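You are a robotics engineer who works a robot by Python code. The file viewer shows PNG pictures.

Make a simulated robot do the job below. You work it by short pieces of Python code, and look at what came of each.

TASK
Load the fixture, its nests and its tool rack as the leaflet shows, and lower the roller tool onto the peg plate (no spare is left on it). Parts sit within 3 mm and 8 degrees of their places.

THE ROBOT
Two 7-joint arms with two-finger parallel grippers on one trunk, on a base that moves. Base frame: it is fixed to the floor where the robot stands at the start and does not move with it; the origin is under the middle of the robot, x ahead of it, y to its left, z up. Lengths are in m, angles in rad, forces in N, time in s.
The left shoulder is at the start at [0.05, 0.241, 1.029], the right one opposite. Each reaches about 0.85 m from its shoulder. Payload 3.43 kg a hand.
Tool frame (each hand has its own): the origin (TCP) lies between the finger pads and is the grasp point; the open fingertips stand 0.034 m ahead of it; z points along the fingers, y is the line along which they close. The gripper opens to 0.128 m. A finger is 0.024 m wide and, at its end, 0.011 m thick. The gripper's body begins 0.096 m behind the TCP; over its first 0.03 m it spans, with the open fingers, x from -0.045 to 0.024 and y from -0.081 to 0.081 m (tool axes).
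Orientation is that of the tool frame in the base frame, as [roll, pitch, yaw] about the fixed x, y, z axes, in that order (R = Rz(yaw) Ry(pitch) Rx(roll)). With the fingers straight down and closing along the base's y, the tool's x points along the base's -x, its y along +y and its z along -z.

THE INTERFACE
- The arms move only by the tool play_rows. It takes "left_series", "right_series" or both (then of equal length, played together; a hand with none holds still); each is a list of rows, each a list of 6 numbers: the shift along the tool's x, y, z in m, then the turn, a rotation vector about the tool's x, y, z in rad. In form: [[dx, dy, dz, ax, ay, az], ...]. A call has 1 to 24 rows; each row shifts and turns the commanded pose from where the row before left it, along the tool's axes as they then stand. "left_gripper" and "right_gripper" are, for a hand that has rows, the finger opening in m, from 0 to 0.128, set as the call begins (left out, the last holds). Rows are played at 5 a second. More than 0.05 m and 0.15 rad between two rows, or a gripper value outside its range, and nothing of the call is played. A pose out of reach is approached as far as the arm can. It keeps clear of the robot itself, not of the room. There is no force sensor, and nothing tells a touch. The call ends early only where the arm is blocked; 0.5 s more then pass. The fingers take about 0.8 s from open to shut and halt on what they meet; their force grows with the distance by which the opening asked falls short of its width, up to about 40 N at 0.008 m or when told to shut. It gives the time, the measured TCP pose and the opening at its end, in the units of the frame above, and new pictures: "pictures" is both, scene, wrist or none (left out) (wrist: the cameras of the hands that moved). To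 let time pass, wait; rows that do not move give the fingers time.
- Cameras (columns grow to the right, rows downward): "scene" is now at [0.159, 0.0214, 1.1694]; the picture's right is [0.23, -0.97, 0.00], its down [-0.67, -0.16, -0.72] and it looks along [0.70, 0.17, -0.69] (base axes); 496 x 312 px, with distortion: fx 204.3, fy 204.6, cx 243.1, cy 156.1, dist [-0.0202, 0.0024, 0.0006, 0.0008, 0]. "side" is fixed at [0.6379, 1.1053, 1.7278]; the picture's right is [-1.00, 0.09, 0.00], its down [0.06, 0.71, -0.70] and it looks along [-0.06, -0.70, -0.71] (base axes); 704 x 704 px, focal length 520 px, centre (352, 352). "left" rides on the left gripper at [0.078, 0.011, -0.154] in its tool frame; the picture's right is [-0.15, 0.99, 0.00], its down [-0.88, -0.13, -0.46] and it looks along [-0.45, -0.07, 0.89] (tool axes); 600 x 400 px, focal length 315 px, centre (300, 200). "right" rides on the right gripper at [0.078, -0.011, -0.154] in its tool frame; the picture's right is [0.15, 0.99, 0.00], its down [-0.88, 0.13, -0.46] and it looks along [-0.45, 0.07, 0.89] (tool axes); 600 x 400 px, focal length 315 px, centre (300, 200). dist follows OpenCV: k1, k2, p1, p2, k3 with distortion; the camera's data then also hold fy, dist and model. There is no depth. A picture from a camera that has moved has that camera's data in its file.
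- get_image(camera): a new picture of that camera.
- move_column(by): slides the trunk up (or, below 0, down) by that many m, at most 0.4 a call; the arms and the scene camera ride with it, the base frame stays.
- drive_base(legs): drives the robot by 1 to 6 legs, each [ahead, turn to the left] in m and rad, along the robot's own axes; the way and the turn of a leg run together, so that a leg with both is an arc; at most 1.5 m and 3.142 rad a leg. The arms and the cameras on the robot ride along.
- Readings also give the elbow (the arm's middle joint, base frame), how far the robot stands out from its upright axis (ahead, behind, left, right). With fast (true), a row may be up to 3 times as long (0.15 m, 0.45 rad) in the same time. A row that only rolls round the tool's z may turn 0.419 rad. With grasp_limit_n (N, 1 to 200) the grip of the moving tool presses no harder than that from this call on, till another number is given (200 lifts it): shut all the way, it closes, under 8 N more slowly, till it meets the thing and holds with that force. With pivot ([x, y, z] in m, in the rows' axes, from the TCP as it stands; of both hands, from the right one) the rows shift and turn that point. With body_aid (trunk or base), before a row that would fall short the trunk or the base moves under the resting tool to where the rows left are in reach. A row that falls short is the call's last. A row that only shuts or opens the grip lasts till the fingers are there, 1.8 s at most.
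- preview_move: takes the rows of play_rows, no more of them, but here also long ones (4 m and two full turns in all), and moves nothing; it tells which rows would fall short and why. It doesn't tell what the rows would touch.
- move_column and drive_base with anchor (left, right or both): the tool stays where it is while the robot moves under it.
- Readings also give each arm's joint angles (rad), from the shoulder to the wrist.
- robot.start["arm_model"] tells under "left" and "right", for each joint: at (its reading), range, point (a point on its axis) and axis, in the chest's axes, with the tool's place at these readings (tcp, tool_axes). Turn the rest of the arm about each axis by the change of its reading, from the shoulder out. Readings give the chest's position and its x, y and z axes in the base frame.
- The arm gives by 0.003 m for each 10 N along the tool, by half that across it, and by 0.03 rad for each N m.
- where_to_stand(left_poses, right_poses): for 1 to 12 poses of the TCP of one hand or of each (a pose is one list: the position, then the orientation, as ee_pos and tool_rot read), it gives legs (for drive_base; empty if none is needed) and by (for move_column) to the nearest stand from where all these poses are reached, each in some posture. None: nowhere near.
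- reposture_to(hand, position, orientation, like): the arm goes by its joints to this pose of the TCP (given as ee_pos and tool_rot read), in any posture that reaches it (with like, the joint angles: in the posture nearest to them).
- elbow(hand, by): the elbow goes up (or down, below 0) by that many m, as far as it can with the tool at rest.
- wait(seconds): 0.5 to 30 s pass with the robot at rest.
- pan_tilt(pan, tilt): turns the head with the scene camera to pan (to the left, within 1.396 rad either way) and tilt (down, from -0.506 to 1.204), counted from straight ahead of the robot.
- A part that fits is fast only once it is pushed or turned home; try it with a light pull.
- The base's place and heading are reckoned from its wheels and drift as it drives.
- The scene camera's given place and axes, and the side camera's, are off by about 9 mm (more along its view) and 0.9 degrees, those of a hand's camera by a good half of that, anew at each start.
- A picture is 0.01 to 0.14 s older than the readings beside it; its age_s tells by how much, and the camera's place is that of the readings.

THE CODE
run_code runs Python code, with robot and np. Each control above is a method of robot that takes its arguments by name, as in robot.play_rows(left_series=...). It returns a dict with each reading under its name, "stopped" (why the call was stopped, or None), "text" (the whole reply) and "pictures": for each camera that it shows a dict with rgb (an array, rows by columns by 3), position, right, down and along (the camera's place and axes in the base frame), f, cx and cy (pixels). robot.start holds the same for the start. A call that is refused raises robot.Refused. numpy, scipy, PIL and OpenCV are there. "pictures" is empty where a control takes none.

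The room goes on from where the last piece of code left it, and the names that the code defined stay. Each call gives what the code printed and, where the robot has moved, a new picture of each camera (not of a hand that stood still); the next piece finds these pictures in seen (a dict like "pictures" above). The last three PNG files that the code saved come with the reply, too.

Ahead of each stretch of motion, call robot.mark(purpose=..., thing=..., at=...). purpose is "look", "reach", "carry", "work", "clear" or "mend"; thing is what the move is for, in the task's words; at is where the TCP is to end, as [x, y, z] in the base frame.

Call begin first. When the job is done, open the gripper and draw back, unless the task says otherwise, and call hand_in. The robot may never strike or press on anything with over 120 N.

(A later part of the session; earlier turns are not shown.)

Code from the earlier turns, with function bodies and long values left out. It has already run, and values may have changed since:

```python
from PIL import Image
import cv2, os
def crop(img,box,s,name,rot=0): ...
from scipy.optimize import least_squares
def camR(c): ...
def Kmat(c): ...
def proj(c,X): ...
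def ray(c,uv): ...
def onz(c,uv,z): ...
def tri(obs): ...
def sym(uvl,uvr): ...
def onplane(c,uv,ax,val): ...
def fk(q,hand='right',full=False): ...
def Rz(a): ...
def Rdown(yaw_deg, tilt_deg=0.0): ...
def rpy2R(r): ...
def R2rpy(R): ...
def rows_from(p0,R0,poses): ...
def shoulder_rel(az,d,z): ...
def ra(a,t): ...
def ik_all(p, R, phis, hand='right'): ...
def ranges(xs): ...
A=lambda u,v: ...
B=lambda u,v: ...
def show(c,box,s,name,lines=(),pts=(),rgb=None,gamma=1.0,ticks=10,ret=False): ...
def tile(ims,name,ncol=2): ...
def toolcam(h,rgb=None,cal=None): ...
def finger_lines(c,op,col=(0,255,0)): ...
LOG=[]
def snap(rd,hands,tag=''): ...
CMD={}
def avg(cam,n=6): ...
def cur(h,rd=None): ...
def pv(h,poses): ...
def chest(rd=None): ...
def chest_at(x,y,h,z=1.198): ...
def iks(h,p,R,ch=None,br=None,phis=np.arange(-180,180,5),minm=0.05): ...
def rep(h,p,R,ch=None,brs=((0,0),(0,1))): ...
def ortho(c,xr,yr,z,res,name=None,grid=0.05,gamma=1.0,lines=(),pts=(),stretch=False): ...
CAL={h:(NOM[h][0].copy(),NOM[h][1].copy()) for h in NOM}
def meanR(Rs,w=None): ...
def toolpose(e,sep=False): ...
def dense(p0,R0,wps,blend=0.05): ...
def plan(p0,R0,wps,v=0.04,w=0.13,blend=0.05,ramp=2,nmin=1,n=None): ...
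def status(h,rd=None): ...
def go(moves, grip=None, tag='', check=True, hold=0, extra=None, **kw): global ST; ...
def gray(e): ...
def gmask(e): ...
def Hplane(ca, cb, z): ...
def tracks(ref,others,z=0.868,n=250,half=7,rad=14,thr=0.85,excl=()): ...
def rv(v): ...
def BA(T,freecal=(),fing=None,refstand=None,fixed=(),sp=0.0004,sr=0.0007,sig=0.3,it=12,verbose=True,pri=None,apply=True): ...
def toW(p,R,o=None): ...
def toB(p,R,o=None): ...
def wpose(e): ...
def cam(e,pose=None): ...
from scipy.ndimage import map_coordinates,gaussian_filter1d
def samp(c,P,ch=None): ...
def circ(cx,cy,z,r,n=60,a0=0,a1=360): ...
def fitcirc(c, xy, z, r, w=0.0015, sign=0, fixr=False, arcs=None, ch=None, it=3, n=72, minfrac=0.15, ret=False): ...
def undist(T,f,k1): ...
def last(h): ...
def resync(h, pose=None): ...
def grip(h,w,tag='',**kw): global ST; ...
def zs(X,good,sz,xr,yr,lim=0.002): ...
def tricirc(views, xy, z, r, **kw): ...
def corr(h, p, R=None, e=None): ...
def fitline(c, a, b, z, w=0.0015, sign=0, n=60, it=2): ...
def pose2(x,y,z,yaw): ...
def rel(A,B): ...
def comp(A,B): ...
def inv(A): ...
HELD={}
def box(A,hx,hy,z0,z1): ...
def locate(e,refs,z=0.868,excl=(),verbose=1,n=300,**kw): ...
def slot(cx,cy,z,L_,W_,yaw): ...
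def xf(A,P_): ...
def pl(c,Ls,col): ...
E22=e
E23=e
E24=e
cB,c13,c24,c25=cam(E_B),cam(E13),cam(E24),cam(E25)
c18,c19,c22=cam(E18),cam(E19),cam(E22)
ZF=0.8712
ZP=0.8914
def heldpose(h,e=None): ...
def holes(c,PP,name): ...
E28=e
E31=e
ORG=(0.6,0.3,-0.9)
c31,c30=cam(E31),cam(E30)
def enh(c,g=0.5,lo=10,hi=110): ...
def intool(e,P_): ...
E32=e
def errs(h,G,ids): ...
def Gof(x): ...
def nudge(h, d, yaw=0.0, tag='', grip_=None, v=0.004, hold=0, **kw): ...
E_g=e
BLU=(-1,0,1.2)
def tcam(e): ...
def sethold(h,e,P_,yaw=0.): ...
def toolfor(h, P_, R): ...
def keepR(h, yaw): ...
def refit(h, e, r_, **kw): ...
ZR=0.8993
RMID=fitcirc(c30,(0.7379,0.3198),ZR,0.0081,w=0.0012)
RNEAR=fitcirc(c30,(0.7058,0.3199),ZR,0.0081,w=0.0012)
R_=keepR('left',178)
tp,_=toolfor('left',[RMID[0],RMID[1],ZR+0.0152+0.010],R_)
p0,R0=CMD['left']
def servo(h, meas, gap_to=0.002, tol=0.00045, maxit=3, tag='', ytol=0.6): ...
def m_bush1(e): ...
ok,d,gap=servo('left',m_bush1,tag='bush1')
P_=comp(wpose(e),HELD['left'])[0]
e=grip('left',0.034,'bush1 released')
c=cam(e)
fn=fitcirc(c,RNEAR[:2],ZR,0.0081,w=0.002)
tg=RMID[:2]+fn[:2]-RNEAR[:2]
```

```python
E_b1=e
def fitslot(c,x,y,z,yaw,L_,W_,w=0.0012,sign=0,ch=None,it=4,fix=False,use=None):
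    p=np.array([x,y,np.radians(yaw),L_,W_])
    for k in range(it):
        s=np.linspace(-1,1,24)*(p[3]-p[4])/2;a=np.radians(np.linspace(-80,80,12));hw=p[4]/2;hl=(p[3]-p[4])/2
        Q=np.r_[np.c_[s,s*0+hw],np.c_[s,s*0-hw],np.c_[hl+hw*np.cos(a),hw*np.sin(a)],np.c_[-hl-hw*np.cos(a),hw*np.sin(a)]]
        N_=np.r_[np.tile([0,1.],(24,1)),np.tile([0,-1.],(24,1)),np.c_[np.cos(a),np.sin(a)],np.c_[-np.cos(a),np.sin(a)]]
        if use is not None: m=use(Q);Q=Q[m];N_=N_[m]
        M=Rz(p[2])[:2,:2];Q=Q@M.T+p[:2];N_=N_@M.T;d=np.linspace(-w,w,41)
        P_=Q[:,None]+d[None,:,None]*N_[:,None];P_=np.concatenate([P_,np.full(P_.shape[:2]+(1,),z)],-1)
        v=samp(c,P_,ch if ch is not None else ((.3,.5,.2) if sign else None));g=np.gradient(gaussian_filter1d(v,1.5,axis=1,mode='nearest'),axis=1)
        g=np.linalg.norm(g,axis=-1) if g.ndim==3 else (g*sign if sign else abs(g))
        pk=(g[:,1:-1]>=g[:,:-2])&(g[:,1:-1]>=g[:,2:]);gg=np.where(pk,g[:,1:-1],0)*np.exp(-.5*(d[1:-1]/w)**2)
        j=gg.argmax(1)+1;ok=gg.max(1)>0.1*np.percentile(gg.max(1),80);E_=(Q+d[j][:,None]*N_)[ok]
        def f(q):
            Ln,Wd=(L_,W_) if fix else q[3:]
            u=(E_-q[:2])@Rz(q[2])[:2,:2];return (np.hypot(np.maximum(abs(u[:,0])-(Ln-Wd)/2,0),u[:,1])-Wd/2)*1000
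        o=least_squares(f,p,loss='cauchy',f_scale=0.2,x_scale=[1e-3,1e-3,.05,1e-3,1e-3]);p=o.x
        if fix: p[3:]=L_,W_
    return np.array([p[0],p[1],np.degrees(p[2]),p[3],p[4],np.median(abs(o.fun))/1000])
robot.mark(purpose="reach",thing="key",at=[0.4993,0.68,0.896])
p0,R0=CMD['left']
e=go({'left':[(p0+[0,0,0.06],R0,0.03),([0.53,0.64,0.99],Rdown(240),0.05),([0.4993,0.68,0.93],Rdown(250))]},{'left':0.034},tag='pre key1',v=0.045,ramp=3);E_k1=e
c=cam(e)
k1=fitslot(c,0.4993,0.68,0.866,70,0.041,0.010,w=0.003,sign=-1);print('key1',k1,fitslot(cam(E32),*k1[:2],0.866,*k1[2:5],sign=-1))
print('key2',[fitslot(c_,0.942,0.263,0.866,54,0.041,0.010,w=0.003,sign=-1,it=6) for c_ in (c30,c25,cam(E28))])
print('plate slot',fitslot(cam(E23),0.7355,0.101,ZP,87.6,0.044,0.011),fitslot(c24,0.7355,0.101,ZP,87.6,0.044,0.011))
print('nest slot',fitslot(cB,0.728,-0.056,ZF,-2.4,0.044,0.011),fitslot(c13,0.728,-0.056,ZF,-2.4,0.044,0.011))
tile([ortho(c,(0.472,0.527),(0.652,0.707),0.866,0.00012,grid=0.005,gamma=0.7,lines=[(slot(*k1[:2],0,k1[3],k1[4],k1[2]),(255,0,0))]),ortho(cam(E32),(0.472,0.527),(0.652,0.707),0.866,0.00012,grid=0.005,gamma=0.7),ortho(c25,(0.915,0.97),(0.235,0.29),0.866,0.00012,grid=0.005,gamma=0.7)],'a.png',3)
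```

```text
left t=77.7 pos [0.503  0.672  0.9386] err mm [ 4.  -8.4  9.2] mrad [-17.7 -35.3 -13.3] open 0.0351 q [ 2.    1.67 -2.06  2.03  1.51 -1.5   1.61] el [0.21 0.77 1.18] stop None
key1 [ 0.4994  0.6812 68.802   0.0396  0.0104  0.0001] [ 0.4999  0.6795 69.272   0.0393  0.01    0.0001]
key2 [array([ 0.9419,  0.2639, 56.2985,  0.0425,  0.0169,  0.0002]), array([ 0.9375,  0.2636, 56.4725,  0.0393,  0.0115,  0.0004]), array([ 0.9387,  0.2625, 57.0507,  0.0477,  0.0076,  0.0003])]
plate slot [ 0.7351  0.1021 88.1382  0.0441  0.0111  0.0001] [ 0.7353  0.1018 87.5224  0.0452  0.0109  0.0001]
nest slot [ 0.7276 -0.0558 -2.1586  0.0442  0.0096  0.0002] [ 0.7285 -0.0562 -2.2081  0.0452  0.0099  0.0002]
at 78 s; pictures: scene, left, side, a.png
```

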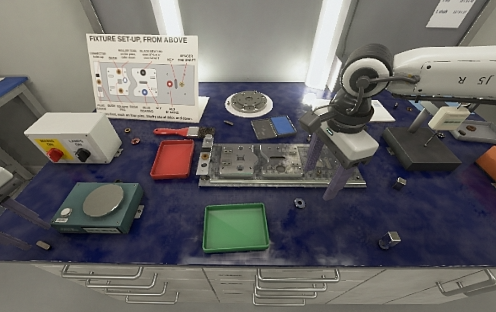

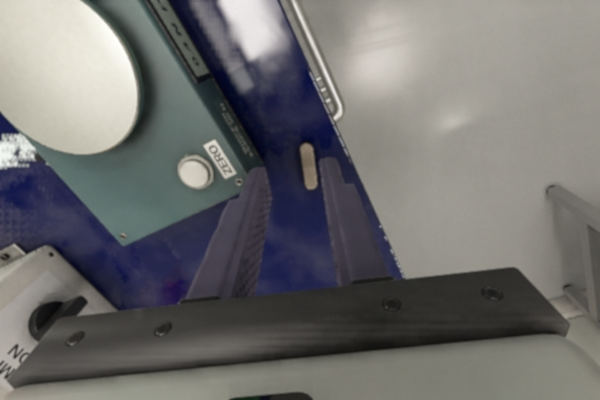

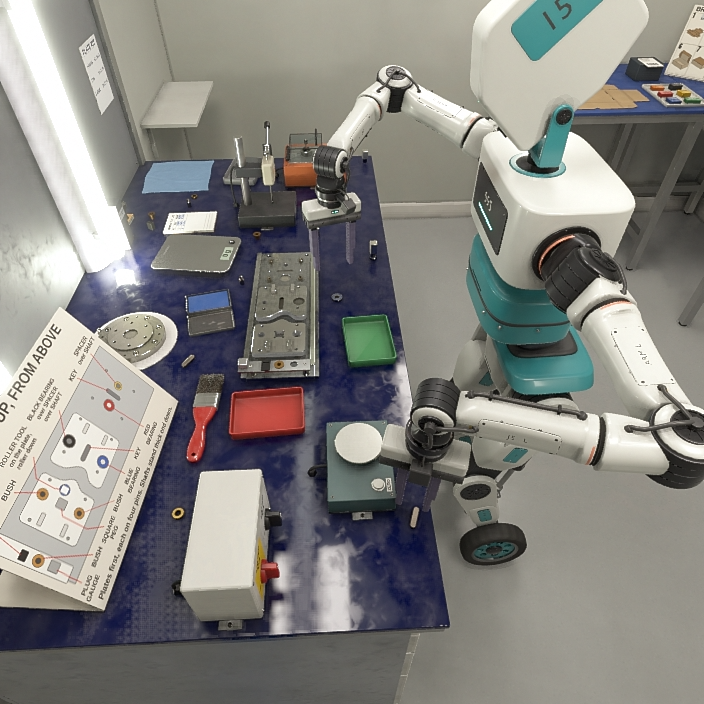

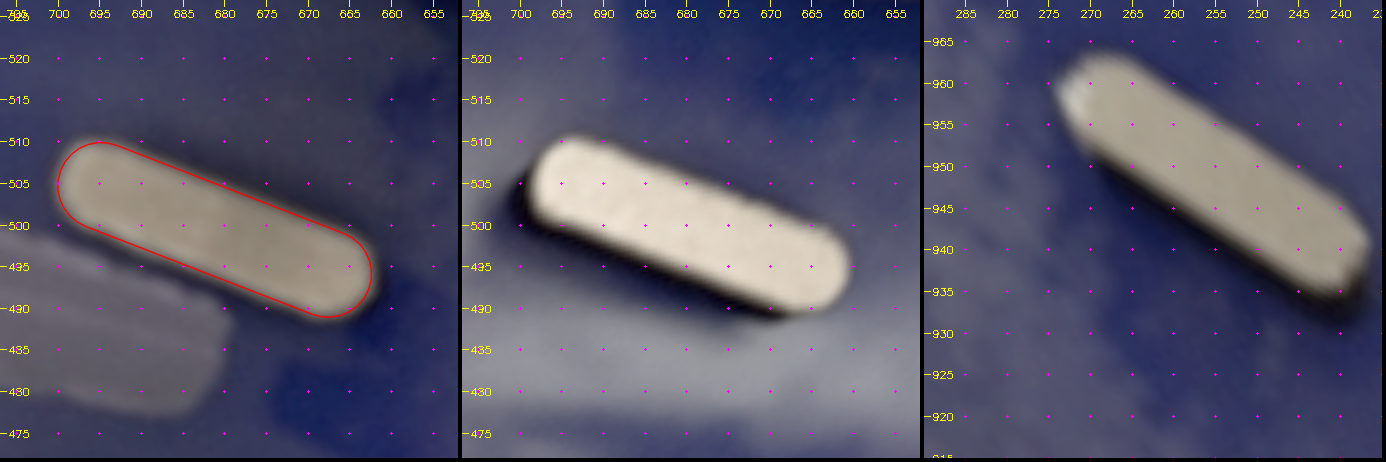

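```python
c=cam(E_k1)
tile([ortho(c,(0.47,0.58),(0.62,0.73),0.905,0.0002,grid=0.01),ortho(cam(E31),(0.47,0.58),(0.62,0.73),0.905,0.0002,grid=0.01),ortho(cam(LOG[4]),(0.47,0.58),(0.62,0.73),0.905,0.0002,grid=0.01)],'a.png',3)
tc=tcam(E24);ys=np.arange(0.02,0.085,0.0002);zs_=np.arange(-0.09,0.04,0.0002)
P_=np.stack([np.full((len(zs_),len(ys)),0.012)]+list(np.meshgrid(ys,zs_)),-1);uv=(proj(tc,P_)-.5).astype(np.float32)
im=cv2.remap(E24['rgb'],uv[...,0],uv[...,1],cv2.INTER_CUBIC)
for k in range(0,60,10): cv2.line(im,(int((0.0379+k/1000-0.02)/0.0002),0),(int((0.0379+k/1000-0.02)/0.0002),650),(0,255,0),1) if k<45 else 0
for k in range(0,120,10): v=int((0.034-k/1000+0.09)/0.0002);cv2.line(im,(0,v),(20,v),(255,255,0));cv2.putText(im,str(k),(22,v+4),0,0.4,(255,255,0))
Image.fromarray(im).save('b.png')
print(tri([(c,(239.5,182.3)),(cam(E31),(66.5,191.5)),(cam(E32),(27,204.5))]))
```

```text
(array([0.5384, 0.6549, 0.9051]), [array([ 0.3, -0.4]), array([1.3, 1. ]), array([-1.6, -0.6])])
at 78 s; pictures: a.png, b.png
```

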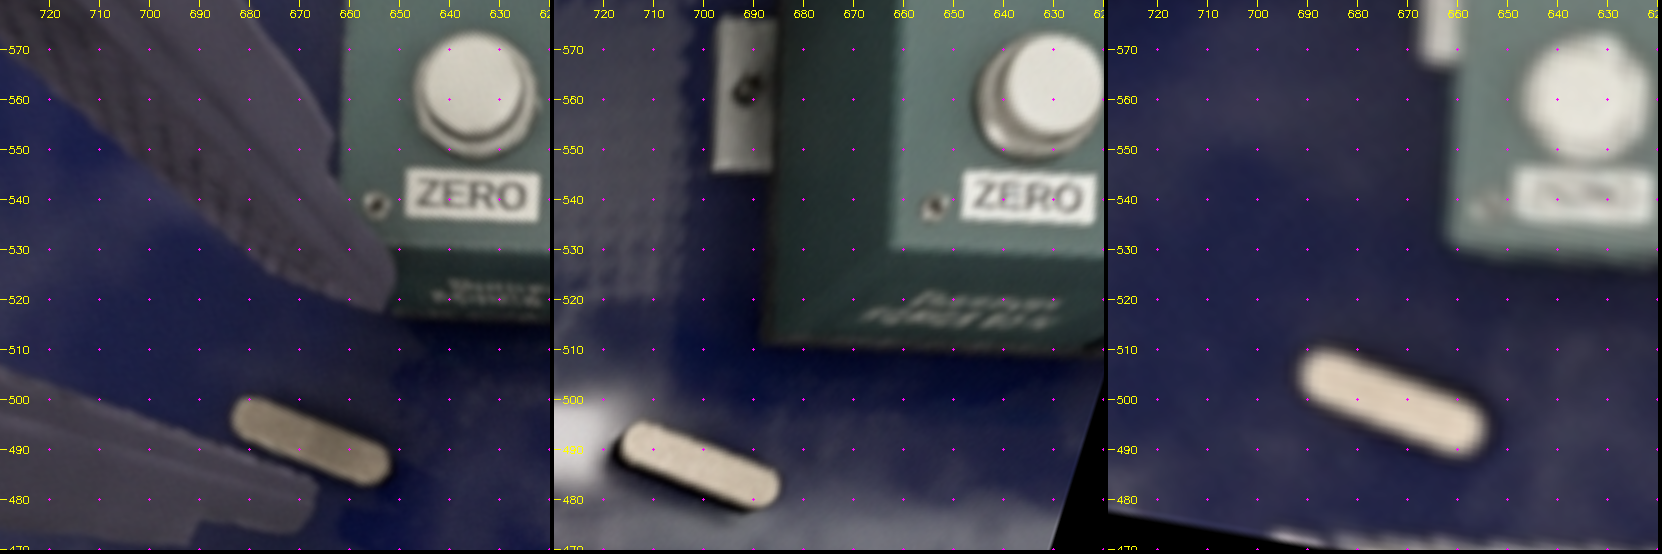

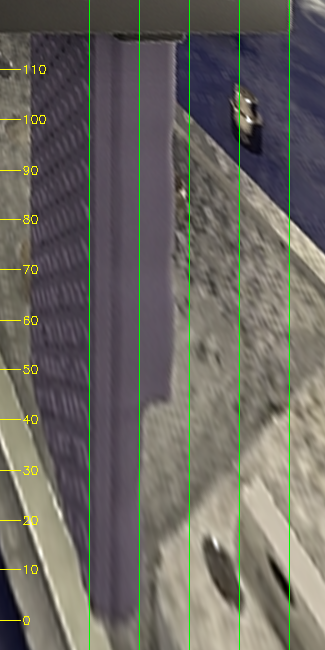

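```python
robot.mark(purpose="mend",thing="key",at=[0.4997,0.6805,0.925])
p0,R0=CMD['left']
e=go({'left':[(p0+[0,0,0.014],R0,0.004),([0.4997,0.6805,0.944],Rdown(249),0.004),([0.4997,0.6805,0.915],Rdown(249))]},{'left':0.022},tag='over key1',v=0.01);E_k1b=e
c=cam(e)
k1=fitslot(c,0.4997,0.6805,0.868,69,0.0395,0.010,w=0.002,sign=-1);print('key1',k1,intool(e,[k1[0],k1[1],0.868]))
k2=(0.948,0.2545,56.5)
ims=[ortho(c_,(0.92,0.975),(0.227,0.282),0.868,0.00014,grid=0.005,gamma=0.7) for c_ in (c30,cam(E28),cB,cam(LOG[5]))]
ims+=[ortho(c_,(0.70,0.755),(-0.083,-0.028),ZF,0.00014,grid=0.005,gamma=1.3) for c_ in (cB,c13,c18)]+[ortho(cam(E23),(0.708,0.763),(0.075,0.13),ZP,0.00014,grid=0.005)]
tile(ims,'a.png',4)
```

```text
left t=79.5 pos [0.5025 0.6814 0.9152] err mm [1.8 0.7 0.1] mrad [-4.   2.5 -2.6] open 0.0225 q [ 1.94  1.64 -2.09  1.99  1.49 -1.45  1.59] el [0.22 0.78 1.19] stop None
key1 [ 0.4989  0.6805 68.747   0.0394  0.0102  0.0001] [0.0013 0.0021 0.0474]
at 79 s; pictures: scene, left, side, a.png
```

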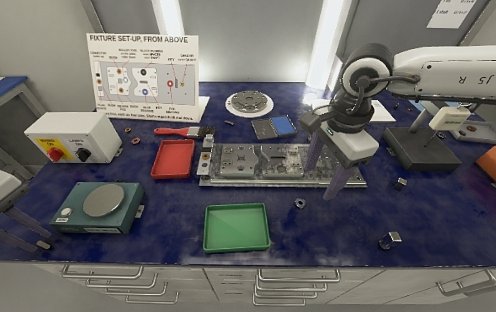

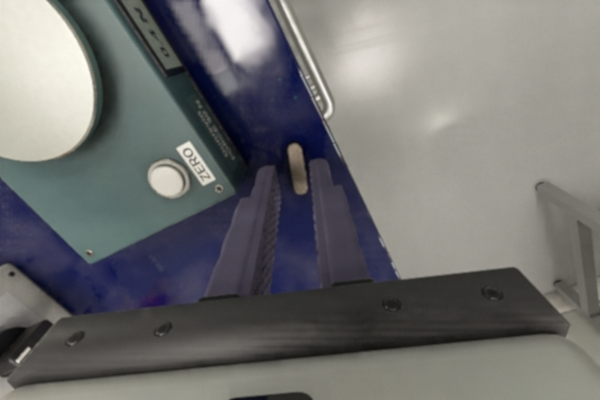

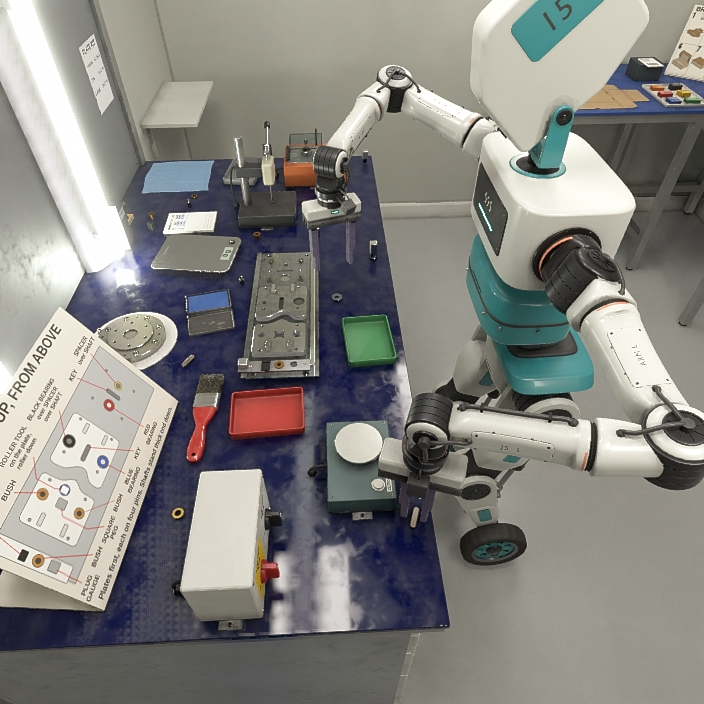

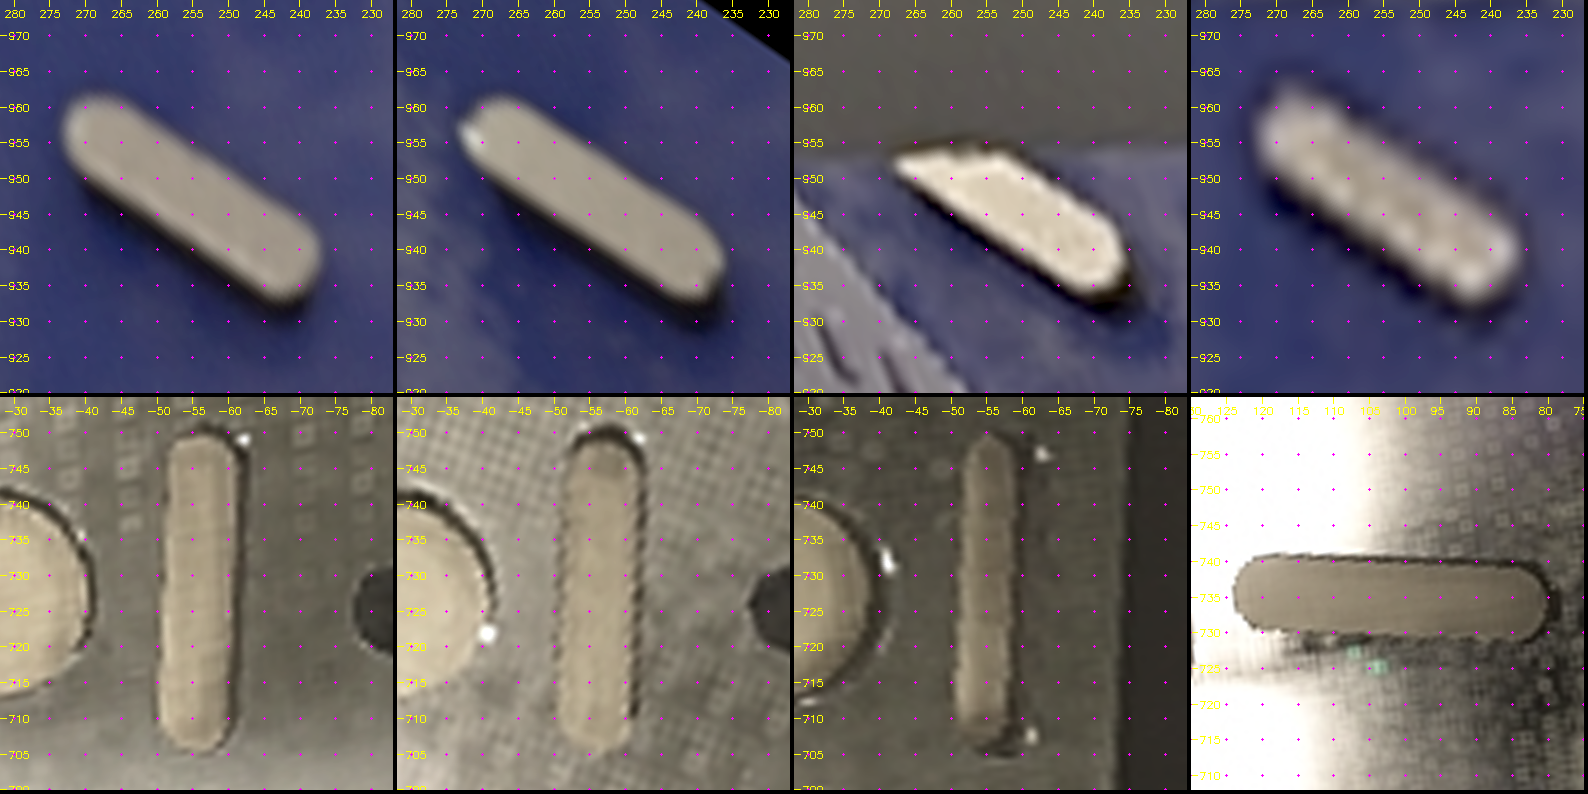

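```python
robot.mark(purpose="reach",thing="key",at=[0.499,0.6805,0.897])
A_=wpose(E_k1b);d=np.r_[k1[:2]-A_[0][:2]-(A_[1][:,2]*0.03)[:2],0.897-A_[0][2]]
e=nudge('left',d*[0.8,0.8,1],tag='at key1',v=0.007)
k=fitslot(cam(e),*k1[:2],0.8675,*k1[2:5],sign=-1);print(k,intool(e,[k[0],k[1],0.8675]),wpose(e)[0])
if wpose(e)[0][2]>0.8985: e=nudge('left',[0,0,0.897-wpose(e)[0][2]],tag='at key1')
e=grip('left',0.0,'grip key1');E_gk1=e
k=fitslot(cam(e),*k[:2],0.8675,*k[2:5],sign=-1);print(k,intool(e,[k[0],k[1],0.8675]),wpose(e)[0])
show(cam(e),(260,130,330,230),7,'a.png',pl(cam(e),[slot(k[0],k[1],0.8675,k[3],k[4],k[2])],(255,0,0)),gamma=0.7)
```

```text
left t=80.7 pos [0.499  0.6793 0.8981] err mm [ 0.9 -0.7  1.7] mrad [-4.   0.7 -3.8] open 0.0225 q [ 1.91  1.64 -2.11  1.99  1.47 -1.4   1.6 ] el [0.22 0.78 1.19] stop None
[ 0.499   0.6802 68.9294  0.0395  0.0101  0.0001] [-0.0009 -0.0001  0.0309] [0.4986 0.6795 0.8985]
left t=81.9 pos [0.499  0.6793 0.8981] err mm [ 0.8 -0.7  1.5] mrad [-4.   1.2 -3.8] open 0.0086 q [ 1.91  1.64 -2.11  1.99  1.47 -1.4   1.6 ] el [0.22 0.78 1.19] stop None
[ 0.4986  0.68   68.3472  0.0397  0.0091  0.0001] [-0.0006  0.      0.0308] [0.4985 0.6796 0.8983]
at 82 s; pictures: scene, left, side, a.png
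```

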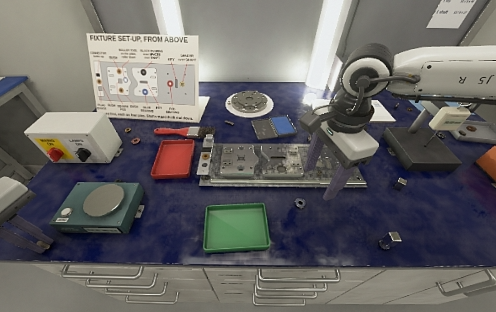

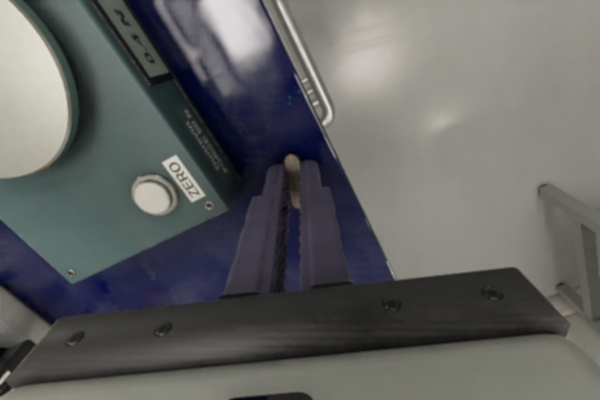

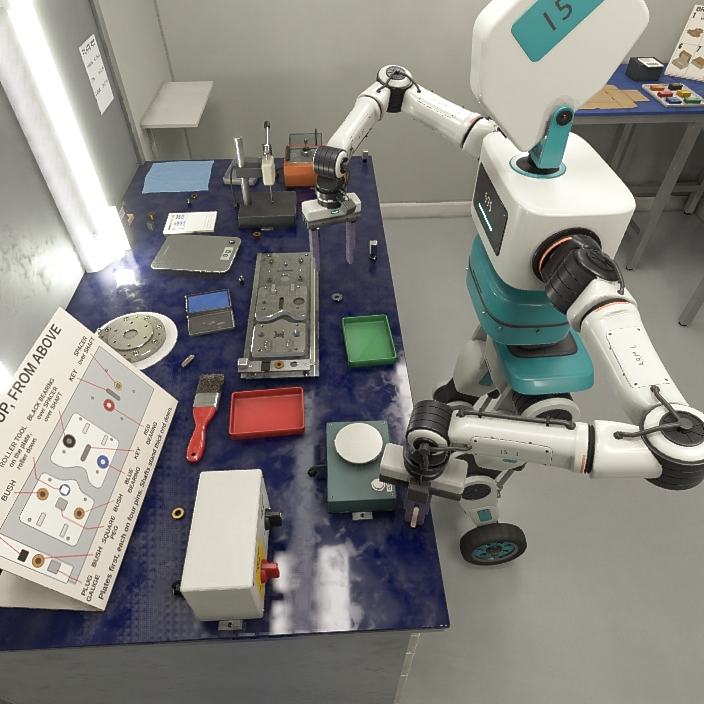

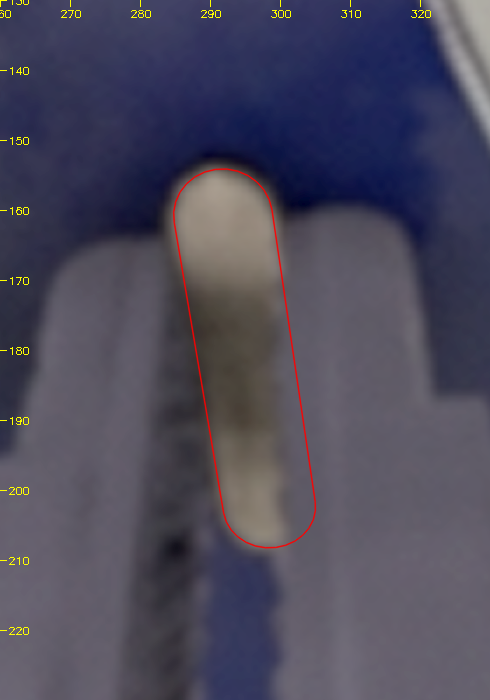

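```python
A_=wpose(E_gk1);HELD['left']=rel(A_,pose2(*(A_[0]+A_[1]@[-0.0006,0,0.0308]),np.degrees(np.arctan2(A_[1][1,0],A_[1][0,0]))))
robot.mark(purpose="carry",thing="key",at=[0.56,0.62,1.0])
p0,R0=CMD['left']
e=go({'left':[(p0+[0,0,0.09],R0,0.025),([0.56,0.62,1.01],Rdown(235))]},tag='key1 lifted',v=0.035)
e['held']=box(HELD['left'],0.023,0.007,-0.008,0.001)
BB=np.array([0.5935,0.0603,0.8668])
robot.mark(purpose="reach",thing="blue bearing",at=[0.5935,0.0603,0.897])
e=go({'right':[([BB[0],BB[1],0.945],Rdown(95),0.02),([BB[0],BB[1],0.912],Rdown(95))]},{'right':0.044},tag='over blue',v=0.025,ramp=3);E_bb=e
def bearing(c,xy,z,ch,w=0.0012):
    a=fitcirc(c,xy,z,0.0076,w=w*1.3,ch=ch,sign=1);a=fitcirc(c,a[:2],z,0.0076,w=0.0008,ch=ch,sign=1);b=fitcirc(c,a[:2],z,0.0118,w=0.0008,ch=ch,sign=-1);o=fitcirc(c,a[:2],z,0.0138,w=0.0007,sign=-1);return a,b,o
c=cam(e);F=bearing(c,BB[:2],BB[2],BLU);print(F,intool(e,[*F[0][:2],BB[2]]))
ortho(c,(0.572,0.616),(0.038,0.082),BB[2],0.00008,'a.png',grid=0.005,gamma=0.7,lines=[(circ(f[0],f[1],0,f[2]),(255,0,0)) for f in F])
```

```text
left t=83.8 pos [0.5606 0.6189 1.0093] err mm [ 0.9 -1.1 -0.9] mrad [ 0.3  2.7 -2.9] open 0.0086 q [ 2.02  1.36 -1.93  1.91  1.68 -1.61  1.52] el [0.3  0.76 1.23] stop None
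right t=85.9 pos [0.5938 0.0601 0.9126] err mm [ 0.3 -0.3 -0.3] mrad [-2.   3.1 -2.4] open 0.0441 q [ 1.78  0.61 -2.01  1.82 -1.47  1.22 -0.53] el [ 0.46 -0.18  1.25] stop None
(array([0.5921, 0.0592, 0.0074, 0.0002]), array([0.5933, 0.0595, 0.0118, 0.0001]), array([0.5933, 0.0595, 0.0137, 0.0001])) [-0.0005 -0.0016  0.0448]
at 86 s; pictures: scene, right, left, side, a.png
```

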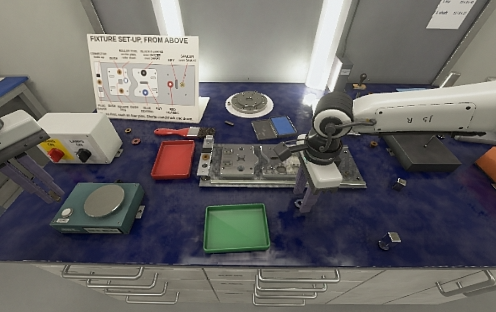

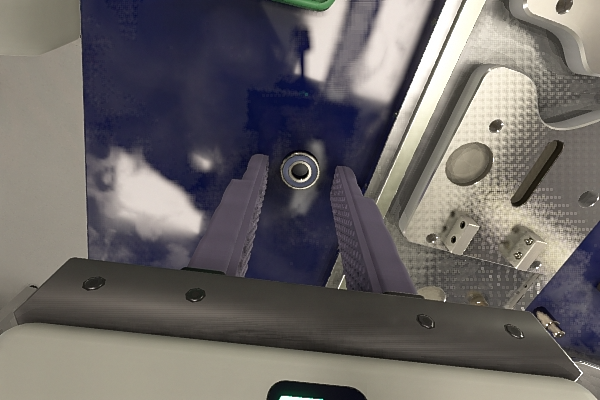

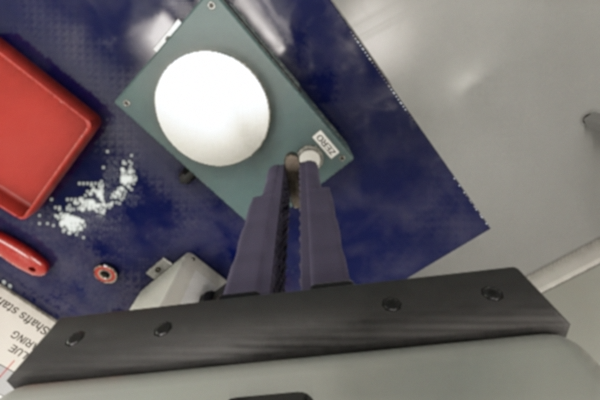

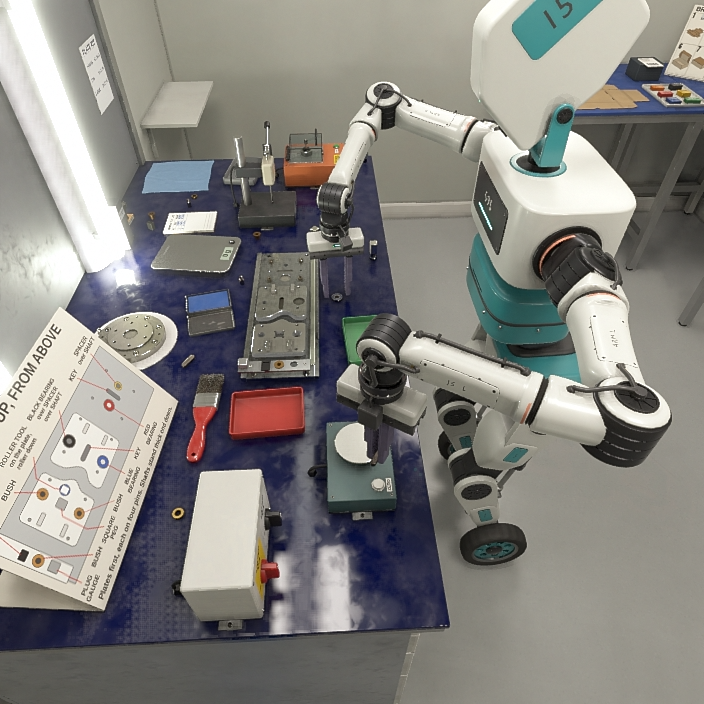

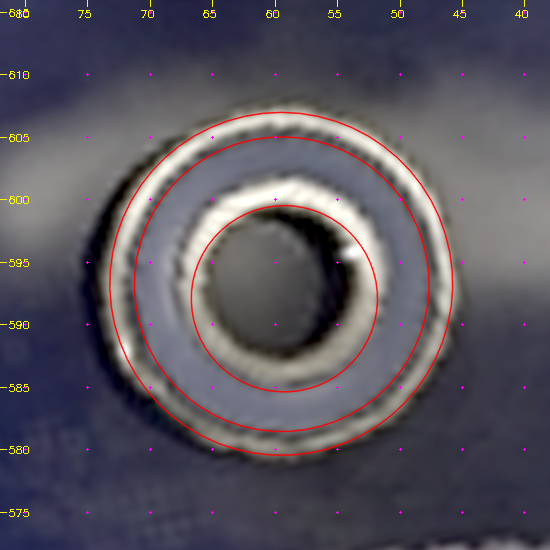

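```python
def bearing(c,xy,z,ch,w=0.0015):
    b=fitcirc(c,xy,z,0.0118,w=w,ch=ch,sign=-1,fixr=True);b=fitcirc(c,b[:2],z,0.0118,w=0.0008,ch=ch,sign=-1);o=fitcirc(c,b[:2],z,0.0138,w=0.0007,sign=-1);return b,o
def descend(h,P_,ztcp,tag,v=0.007,gain=0.8,ztol=0.0012,yaw=0.):
    # bring the fingertip line over the part point P_ and the TCP down to ztcp
    A_=wpose(last(h));tip=A_[0]+A_[1][:,2]*(A_[0][2]-P_[2]-(A_[0][2]-ztcp))*1.0
    d=np.r_[(np.array(P_[:2])-tip[:2])*gain,ztcp-A_[0][2]-0.0005]
    e=nudge(h,d,yaw=yaw,tag=tag,v=v)
    if wpose(e)[0][2]-ztcp>ztol: e=nudge(h,[0,0,ztcp-wpose(e)[0][2]],tag=tag)
    return e
e=descend('right',[0.5933,0.0595,BB[2]],0.8968,'at blue')
F=bearing(cam(e),(0.5933,0.0595),BB[2],BLU);print(F,intool(e,[*F[0][:2],BB[2]]),wpose(e)[0])
e=grip('right',0.0,'grip blue',grasp_limit_n=20);E_gb=e
c=cam(e);F=bearing(c,F[0][:2],BB[2],BLU);print(F,intool(e,[*F[0][:2],BB[2]]),wpose(e)[0])
ortho(c,(0.572,0.616),(0.038,0.082),BB[2],0.00008,'a.png',grid=0.005,gamma=0.7,lines=[(circ(f[0],f[1],0,f[2]),(255,0,0)) for f in F])
```

```text
right t=87.4 pos [0.5928 0.061  0.8978] err mm [-0.9  0.8  0.3] mrad [-2.7  3.6 -1.4] open 0.0441 q [ 1.75  0.6  -2.03  1.82 -1.5   1.2  -0.52] el [ 0.46 -0.19  1.24] stop None
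(array([0.5938, 0.0592, 0.0118, 0.0001]), array([0.5938, 0.0591, 0.0136, 0.0001])) [-0.001   0.0013  0.03  ] [0.5925 0.0602 0.8968]
right t=88.5 pos [0.5928 0.0609 0.8978] err mm [-0.8  0.4  0.4] mrad [-2.6  3.6 -2.4] open 0.0271 q [ 1.75  0.61 -2.03  1.82 -1.5   1.2  -0.52] el [ 0.46 -0.19  1.24] stop None
(array([0.5924, 0.0591, 0.0118, 0.0001]), array([0.5925, 0.059 , 0.0136, 0.0001])) [-0.0006 -0.0001  0.03  ] [0.5925 0.0598 0.8968]
at 89 s; pictures: scene, right, side, a.png
```

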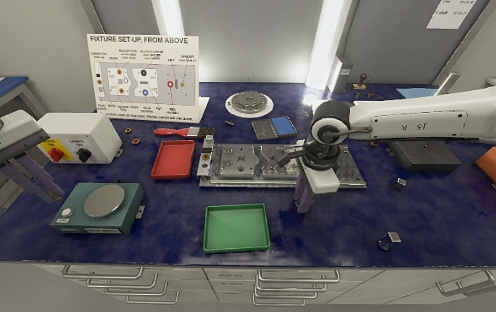

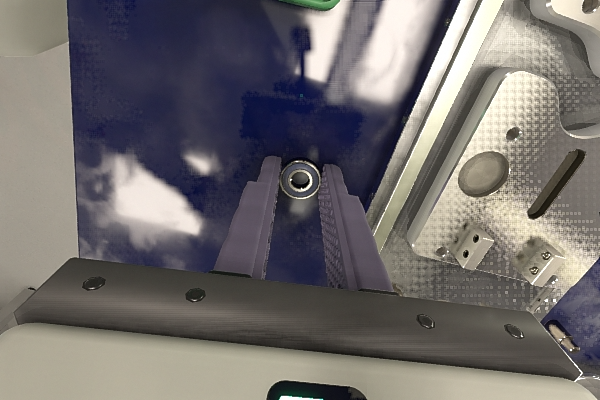

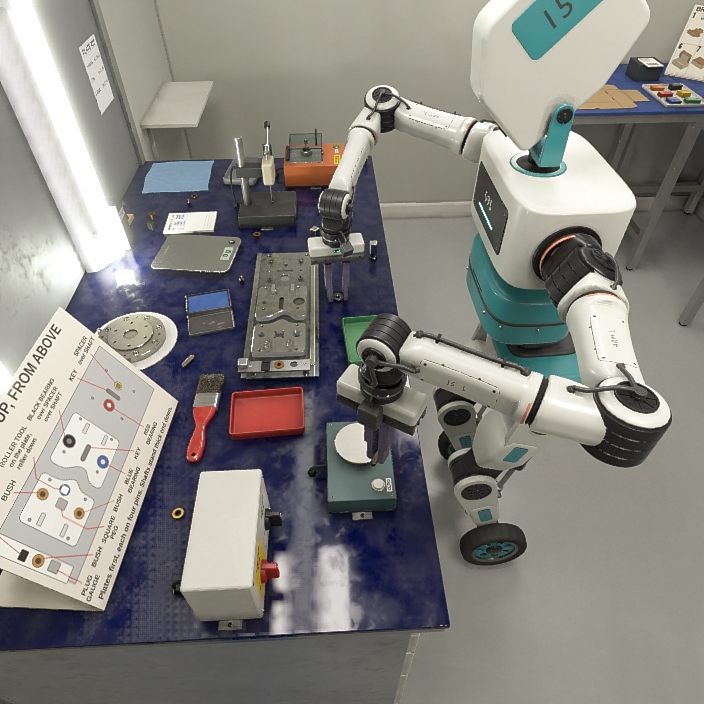

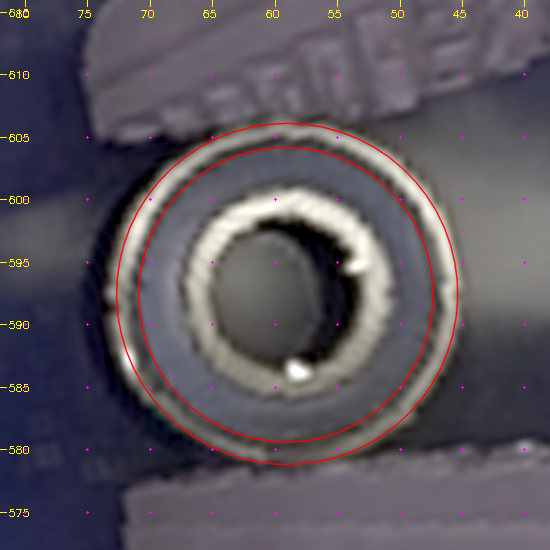

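```python
sethold('right',E_gb,[0.59245,0.05905,BB[2]])
c23=cam(E23)
def bpfeat(c,o=np.zeros(2),w=0.0015):
    return dict(pocket=fitcirc(c,np.array([0.6916,0.0983])+o,ZP,0.0143,w=w),shaft=fitcirc(c,np.array([0.7769,0.0948])+o,ZP,0.0061,w=w),
      pin1=fitcirc(c,np.array([0.6954,0.1236])+o,ZP,0.0037,w=w*.6,sign=1),pin2=fitcirc(c,np.array([0.7783,0.1197])+o,ZP,0.0037,w=w*.6,sign=1),slot=fitslot(c,0.7351+o[0],0.1018+o[1],ZP,87.6,0.0448,0.0113,w=w))
for E_ in (E22,E23,E24,E_bb,E_gb):
    f=bpfeat(cam(E_));print(E_['id'],{k:np.round((v[:2]-f['pocket'][:2])*1000,2).tolist() for k,v in f.items()},np.round(f['pocket']*1000,2))
R_=keepR('right',88)
tp,_=toolfor('right',[0.6916,0.0983,ZP+0.007+0.010],R_)
robot.mark(purpose="carry",thing="blue bearing, to the bearing plate",at=[float(v) for v in tp-[0,0,0.0125]])
p0,R0=CMD['right']
e=go({'right':[(p0+[0,0,0.06],R0,0.03),(tp+[-0.003,0,0.025],R_,0.02),(tp,R_)]},tag='blue over pocket',v=0.025,ramp=3);E_hb=e
e['held']=box(HELD['right'],0.016,0.016,-0.008,0.001)
c=cam(e);P_=comp(wpose(e),HELD['right'])[0];F=bearing(c,P_[:2],P_[2],BLU);print(P_,F)
f=bpfeat(c);print({k:np.round(v*1000,2).tolist() for k,v in f.items()})
ortho(c,(0.665,0.80),(0.065,0.14),ZP,0.00015,'a.png',grid=0.005,lines=[(circ(v[0],v[1],0,v[2]),(255,0,0)) for k,v in f.items() if k!='slot'])
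```

```text
22 {'pocket': [0.0, 0.0], 'shaft': [85.4, -3.73], 'pin1': [3.96, 25.06], 'pin2': [86.4, 21.25], 'slot': [43.71, 3.85]} [691.59  98.47  14.2    0.12]
23 {'pocket': [0.0, 0.0], 'shaft': [85.5, -3.43], 'pin1': [3.9, 25.2], 'pin2': [86.32, 21.48], 'slot': [43.65, 3.98]} [691.47  98.08  14.25   0.1 ]
24 {'pocket': [0.0, 0.0], 'shaft': [85.42, -3.2], 'pin1': [4.11, 25.47], 'pin2': [86.1, 21.61], 'slot': [43.8, 3.67]} [691.54  98.14  14.38   0.11]
46 {'pocket': [0.0, 0.0], 'shaft': [85.23, -3.26], 'pin1': [3.96, 25.35], 'pin2': [87.71, 22.22], 'slot': [43.36, 3.45]} [690.93  98.09  14.22   0.09]
48 {'pocket': [0.0, 0.0], 'shaft': [83.72, -2.59], 'pin1': [4.1, 25.31], 'pin2': [87.3, 21.21], 'slot': [43.34, 3.47]} [691.15  97.76  14.15   0.08]
right t=90.8 pos [0.6883 0.0996 0.9389] err mm [-2.9  0.6 -0.3] mrad [ 1.2 -0.6  4.9] open 0.0271 q [ 1.75  0.35 -1.94  1.33 -1.33  1.32 -0.65] el [ 0.49 -0.11  1.24] stop None
[0.6888 0.0987 0.908 ] (array([0.6888, 0.0988, 0.0118, 0.0001]), array([0.6888, 0.0988, 0.0133, 0.0001]))
{'pocket': [690.62, 98.43, 13.67, 0.49], 'shaft': [776.42, 94.38, 6.17, 0.07], 'pin1': [695.16, 123.98, 4.09, 0.17], 'pin2': [777.19, 119.85, 3.64, 0.16], 'slot': [734.46, 101.78, 87895.25, 45.65, 11.09, 0.14]}
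at 91 s; pictures: scene, right, side, a.png
```

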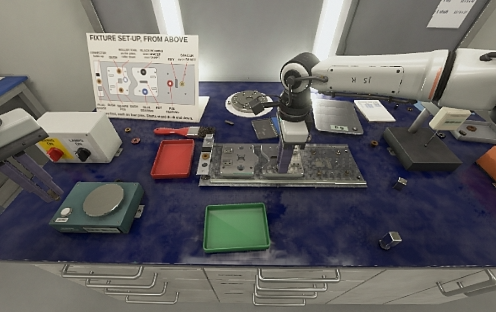

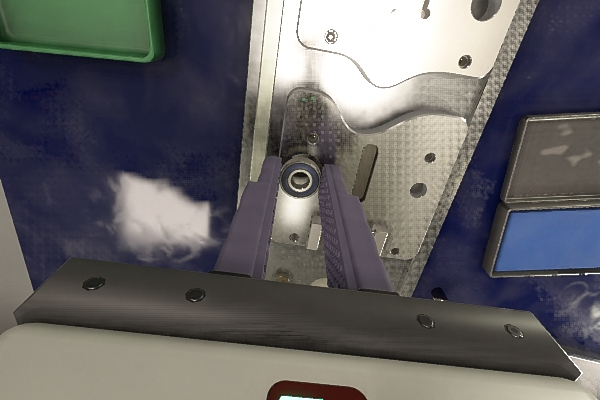

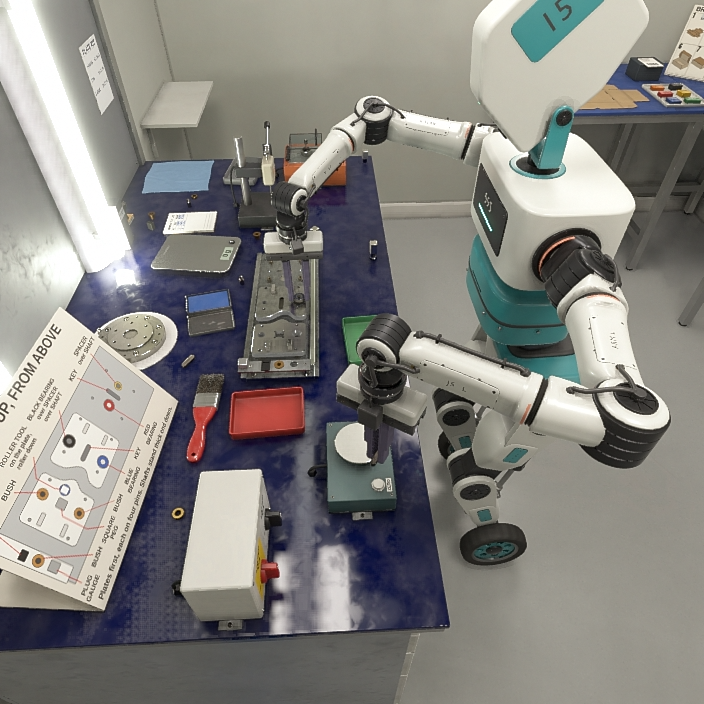

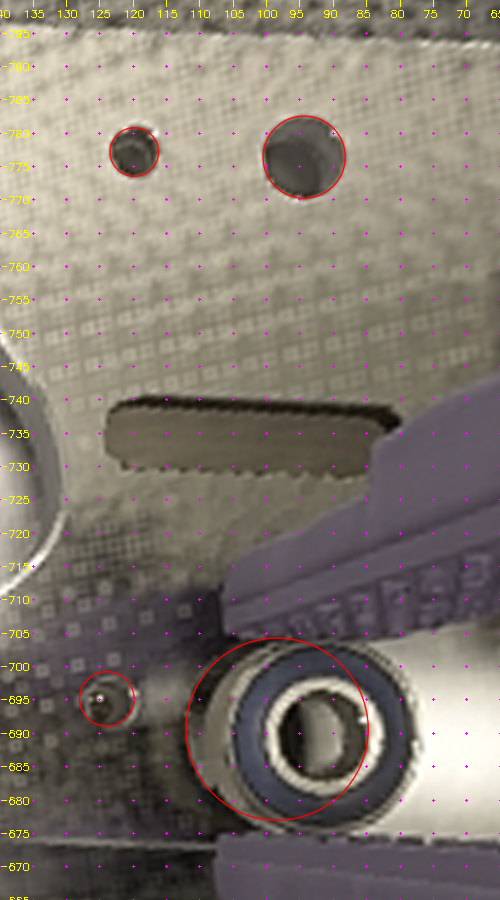

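```python
def m_blue(e):
    c=cam(e);P_=comp(wpose(e),HELD['right'])[0];F=bearing(c,P_[:2],P_[2],BLU,w=0.001)
    a=fitcirc(c,(0.7766,0.0945),ZP,0.0061,w=0.0015)[:2]-[0.08542,-0.00345];b=fitcirc(c,a+[0.0863,0.02145],ZP,0.0037,w=0.0008,sign=1)[:2]-[0.0863,0.02145]
    b2=fitcirc(c,a+[0.00398,0.02525],ZP,0.0037,w=0.0007,sign=1,fixr=True)[:2]-[0.00398,0.02525]
    print('   ',np.round(np.array([a,b,b2,F[0][:2],P_[:2]])*1000,2).tolist())
    return np.median([a,b,b2],0)-F[0][:2],P_[2]-0.007-ZP
ok,d,gap=servo('right',m_blue,tag='blue',tol=0.00035,gap_to=0.0015)
if ok:
    e=nudge('right',[d[0],d[1],-gap-0.0035],tag='blue in',v=0.002);print(m_blue(e))
e=last('right');c=cam(e);P_=comp(wpose(e),HELD['right'])[0]
show(c,(255,125,345,215),7,'a.png',pl(c,[circ(*P_,0.0138)],(255,0,0)),gamma=0.8)
```

```text
[[691.0, 97.83], [690.89, 98.41], [690.59, 98.55], [688.81, 98.79], [688.81, 98.73]]
  off mm [ 2.08 -0.39] gap 9.6 yaw 0.00
right t=92.1 pos [0.6927 0.097  0.9305] err mm [-1.2 -2.   0. ] mrad [ 1.5 -2.   5.4] open 0.0271 q [ 1.73  0.35 -1.94  1.31 -1.34  1.31 -0.66] el [ 0.49 -0.12  1.24] stop None
    [[690.95, 97.94], [690.92, 98.08], [691.31, 97.99], [692.41, 95.94], [692.4, 95.9]]
  off mm [-1.47  2.05] gap 1.8 yaw 0.00
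right t=92.9 pos [0.6912 0.1001 0.9299] err mm [-1.3 -0.6 -0.3] mrad [ 1.  -1.   4.9] open 0.0271 q [ 1.73  0.35 -1.94  1.32 -1.34  1.31 -0.66] el [ 0.5  -0.11  1.24] stop None
    [[689.96, 98.65], [689.94, 99.0], [690.44, 98.79], [690.57, 99.48], [690.55, 99.43]]
  off mm [-0.6  -0.69] gap 1.4 yaw 0.00
right t=93.5 pos [0.692  0.0985 0.9305] err mm [ 0.3 -1.4  0.5] mrad [ 3.  -2.6  4. ] open 0.0271 q [ 1.73  0.35 -1.94  1.32 -1.34  1.31 -0.66] el [ 0.49 -0.11  1.24] stop None
    [[691.42, 97.74], [691.49, 97.93], [691.72, 97.85], [691.86, 97.85], [691.85, 97.79]]
  off mm [-0.37  0.01] gap 2.1 yaw 0.00
at 94 s; pictures: scene, right, side, a.png
```

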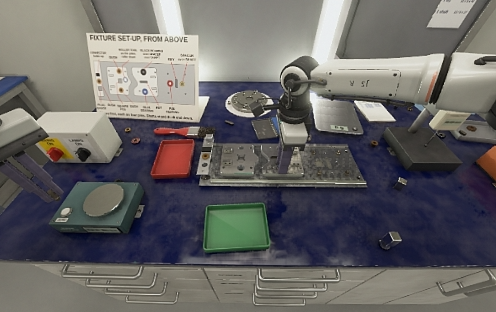

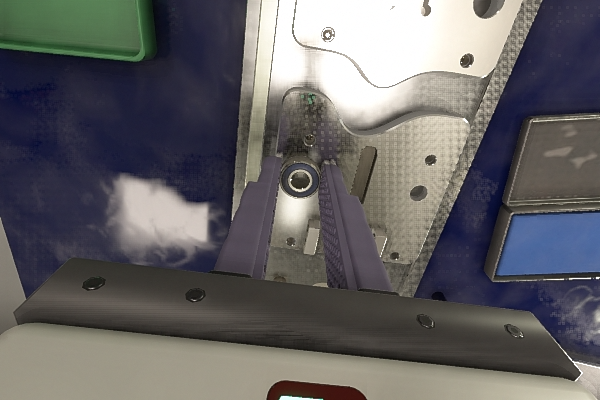

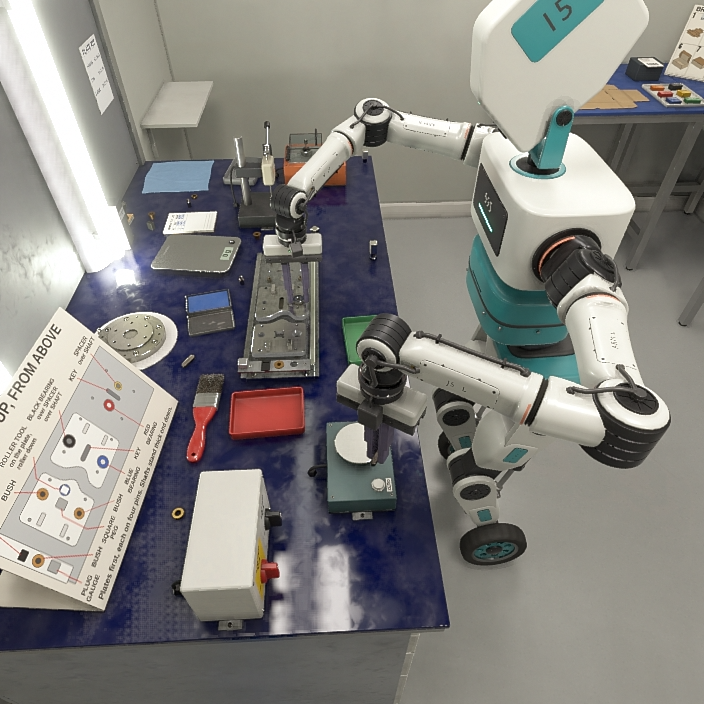

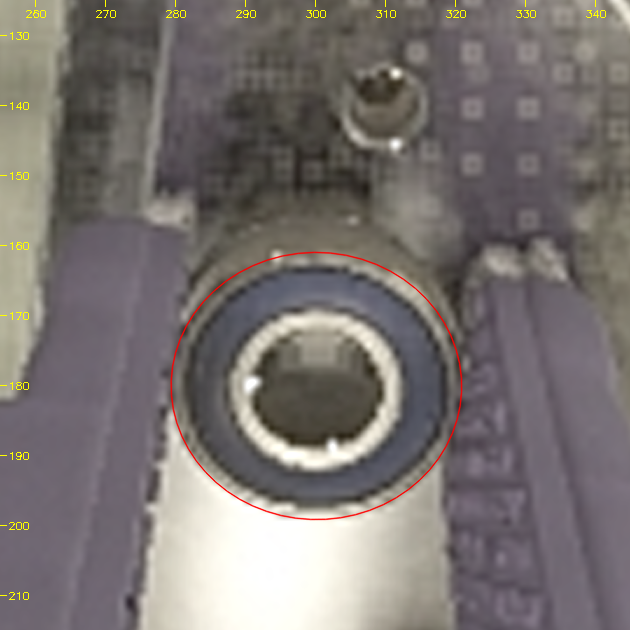

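```python
e=nudge('right',[-0.0002,0,-0.0056],tag='blue in',v=0.002);print(m_blue(e))
c=cam(e);P_=comp(wpose(e),HELD['right'])[0]
show(c,(255,125,345,215),6,'a.png',pl(c,[circ(*P_,0.0138)],(255,0,0)),gamma=0.8)
```

```text
right t=94.6 pos [0.6908 0.0986 0.9278] err mm [-0.5 -1.8  2.8] mrad [-1.1 -5.1  3.1] open 0.0271 q [ 1.73  0.35 -1.94  1.32 -1.35  1.31 -0.65] el [ 0.49 -0.12  1.24] stop None
    [[691.09, 97.51], [690.94, 97.92], [690.45, 97.97], [691.08, 96.65], [690.87, 97.33]]
(array([-0.0001,  0.0013]), np.float64(-0.0010812992778572728))
at 95 s; pictures: scene, right, side, a.png
```

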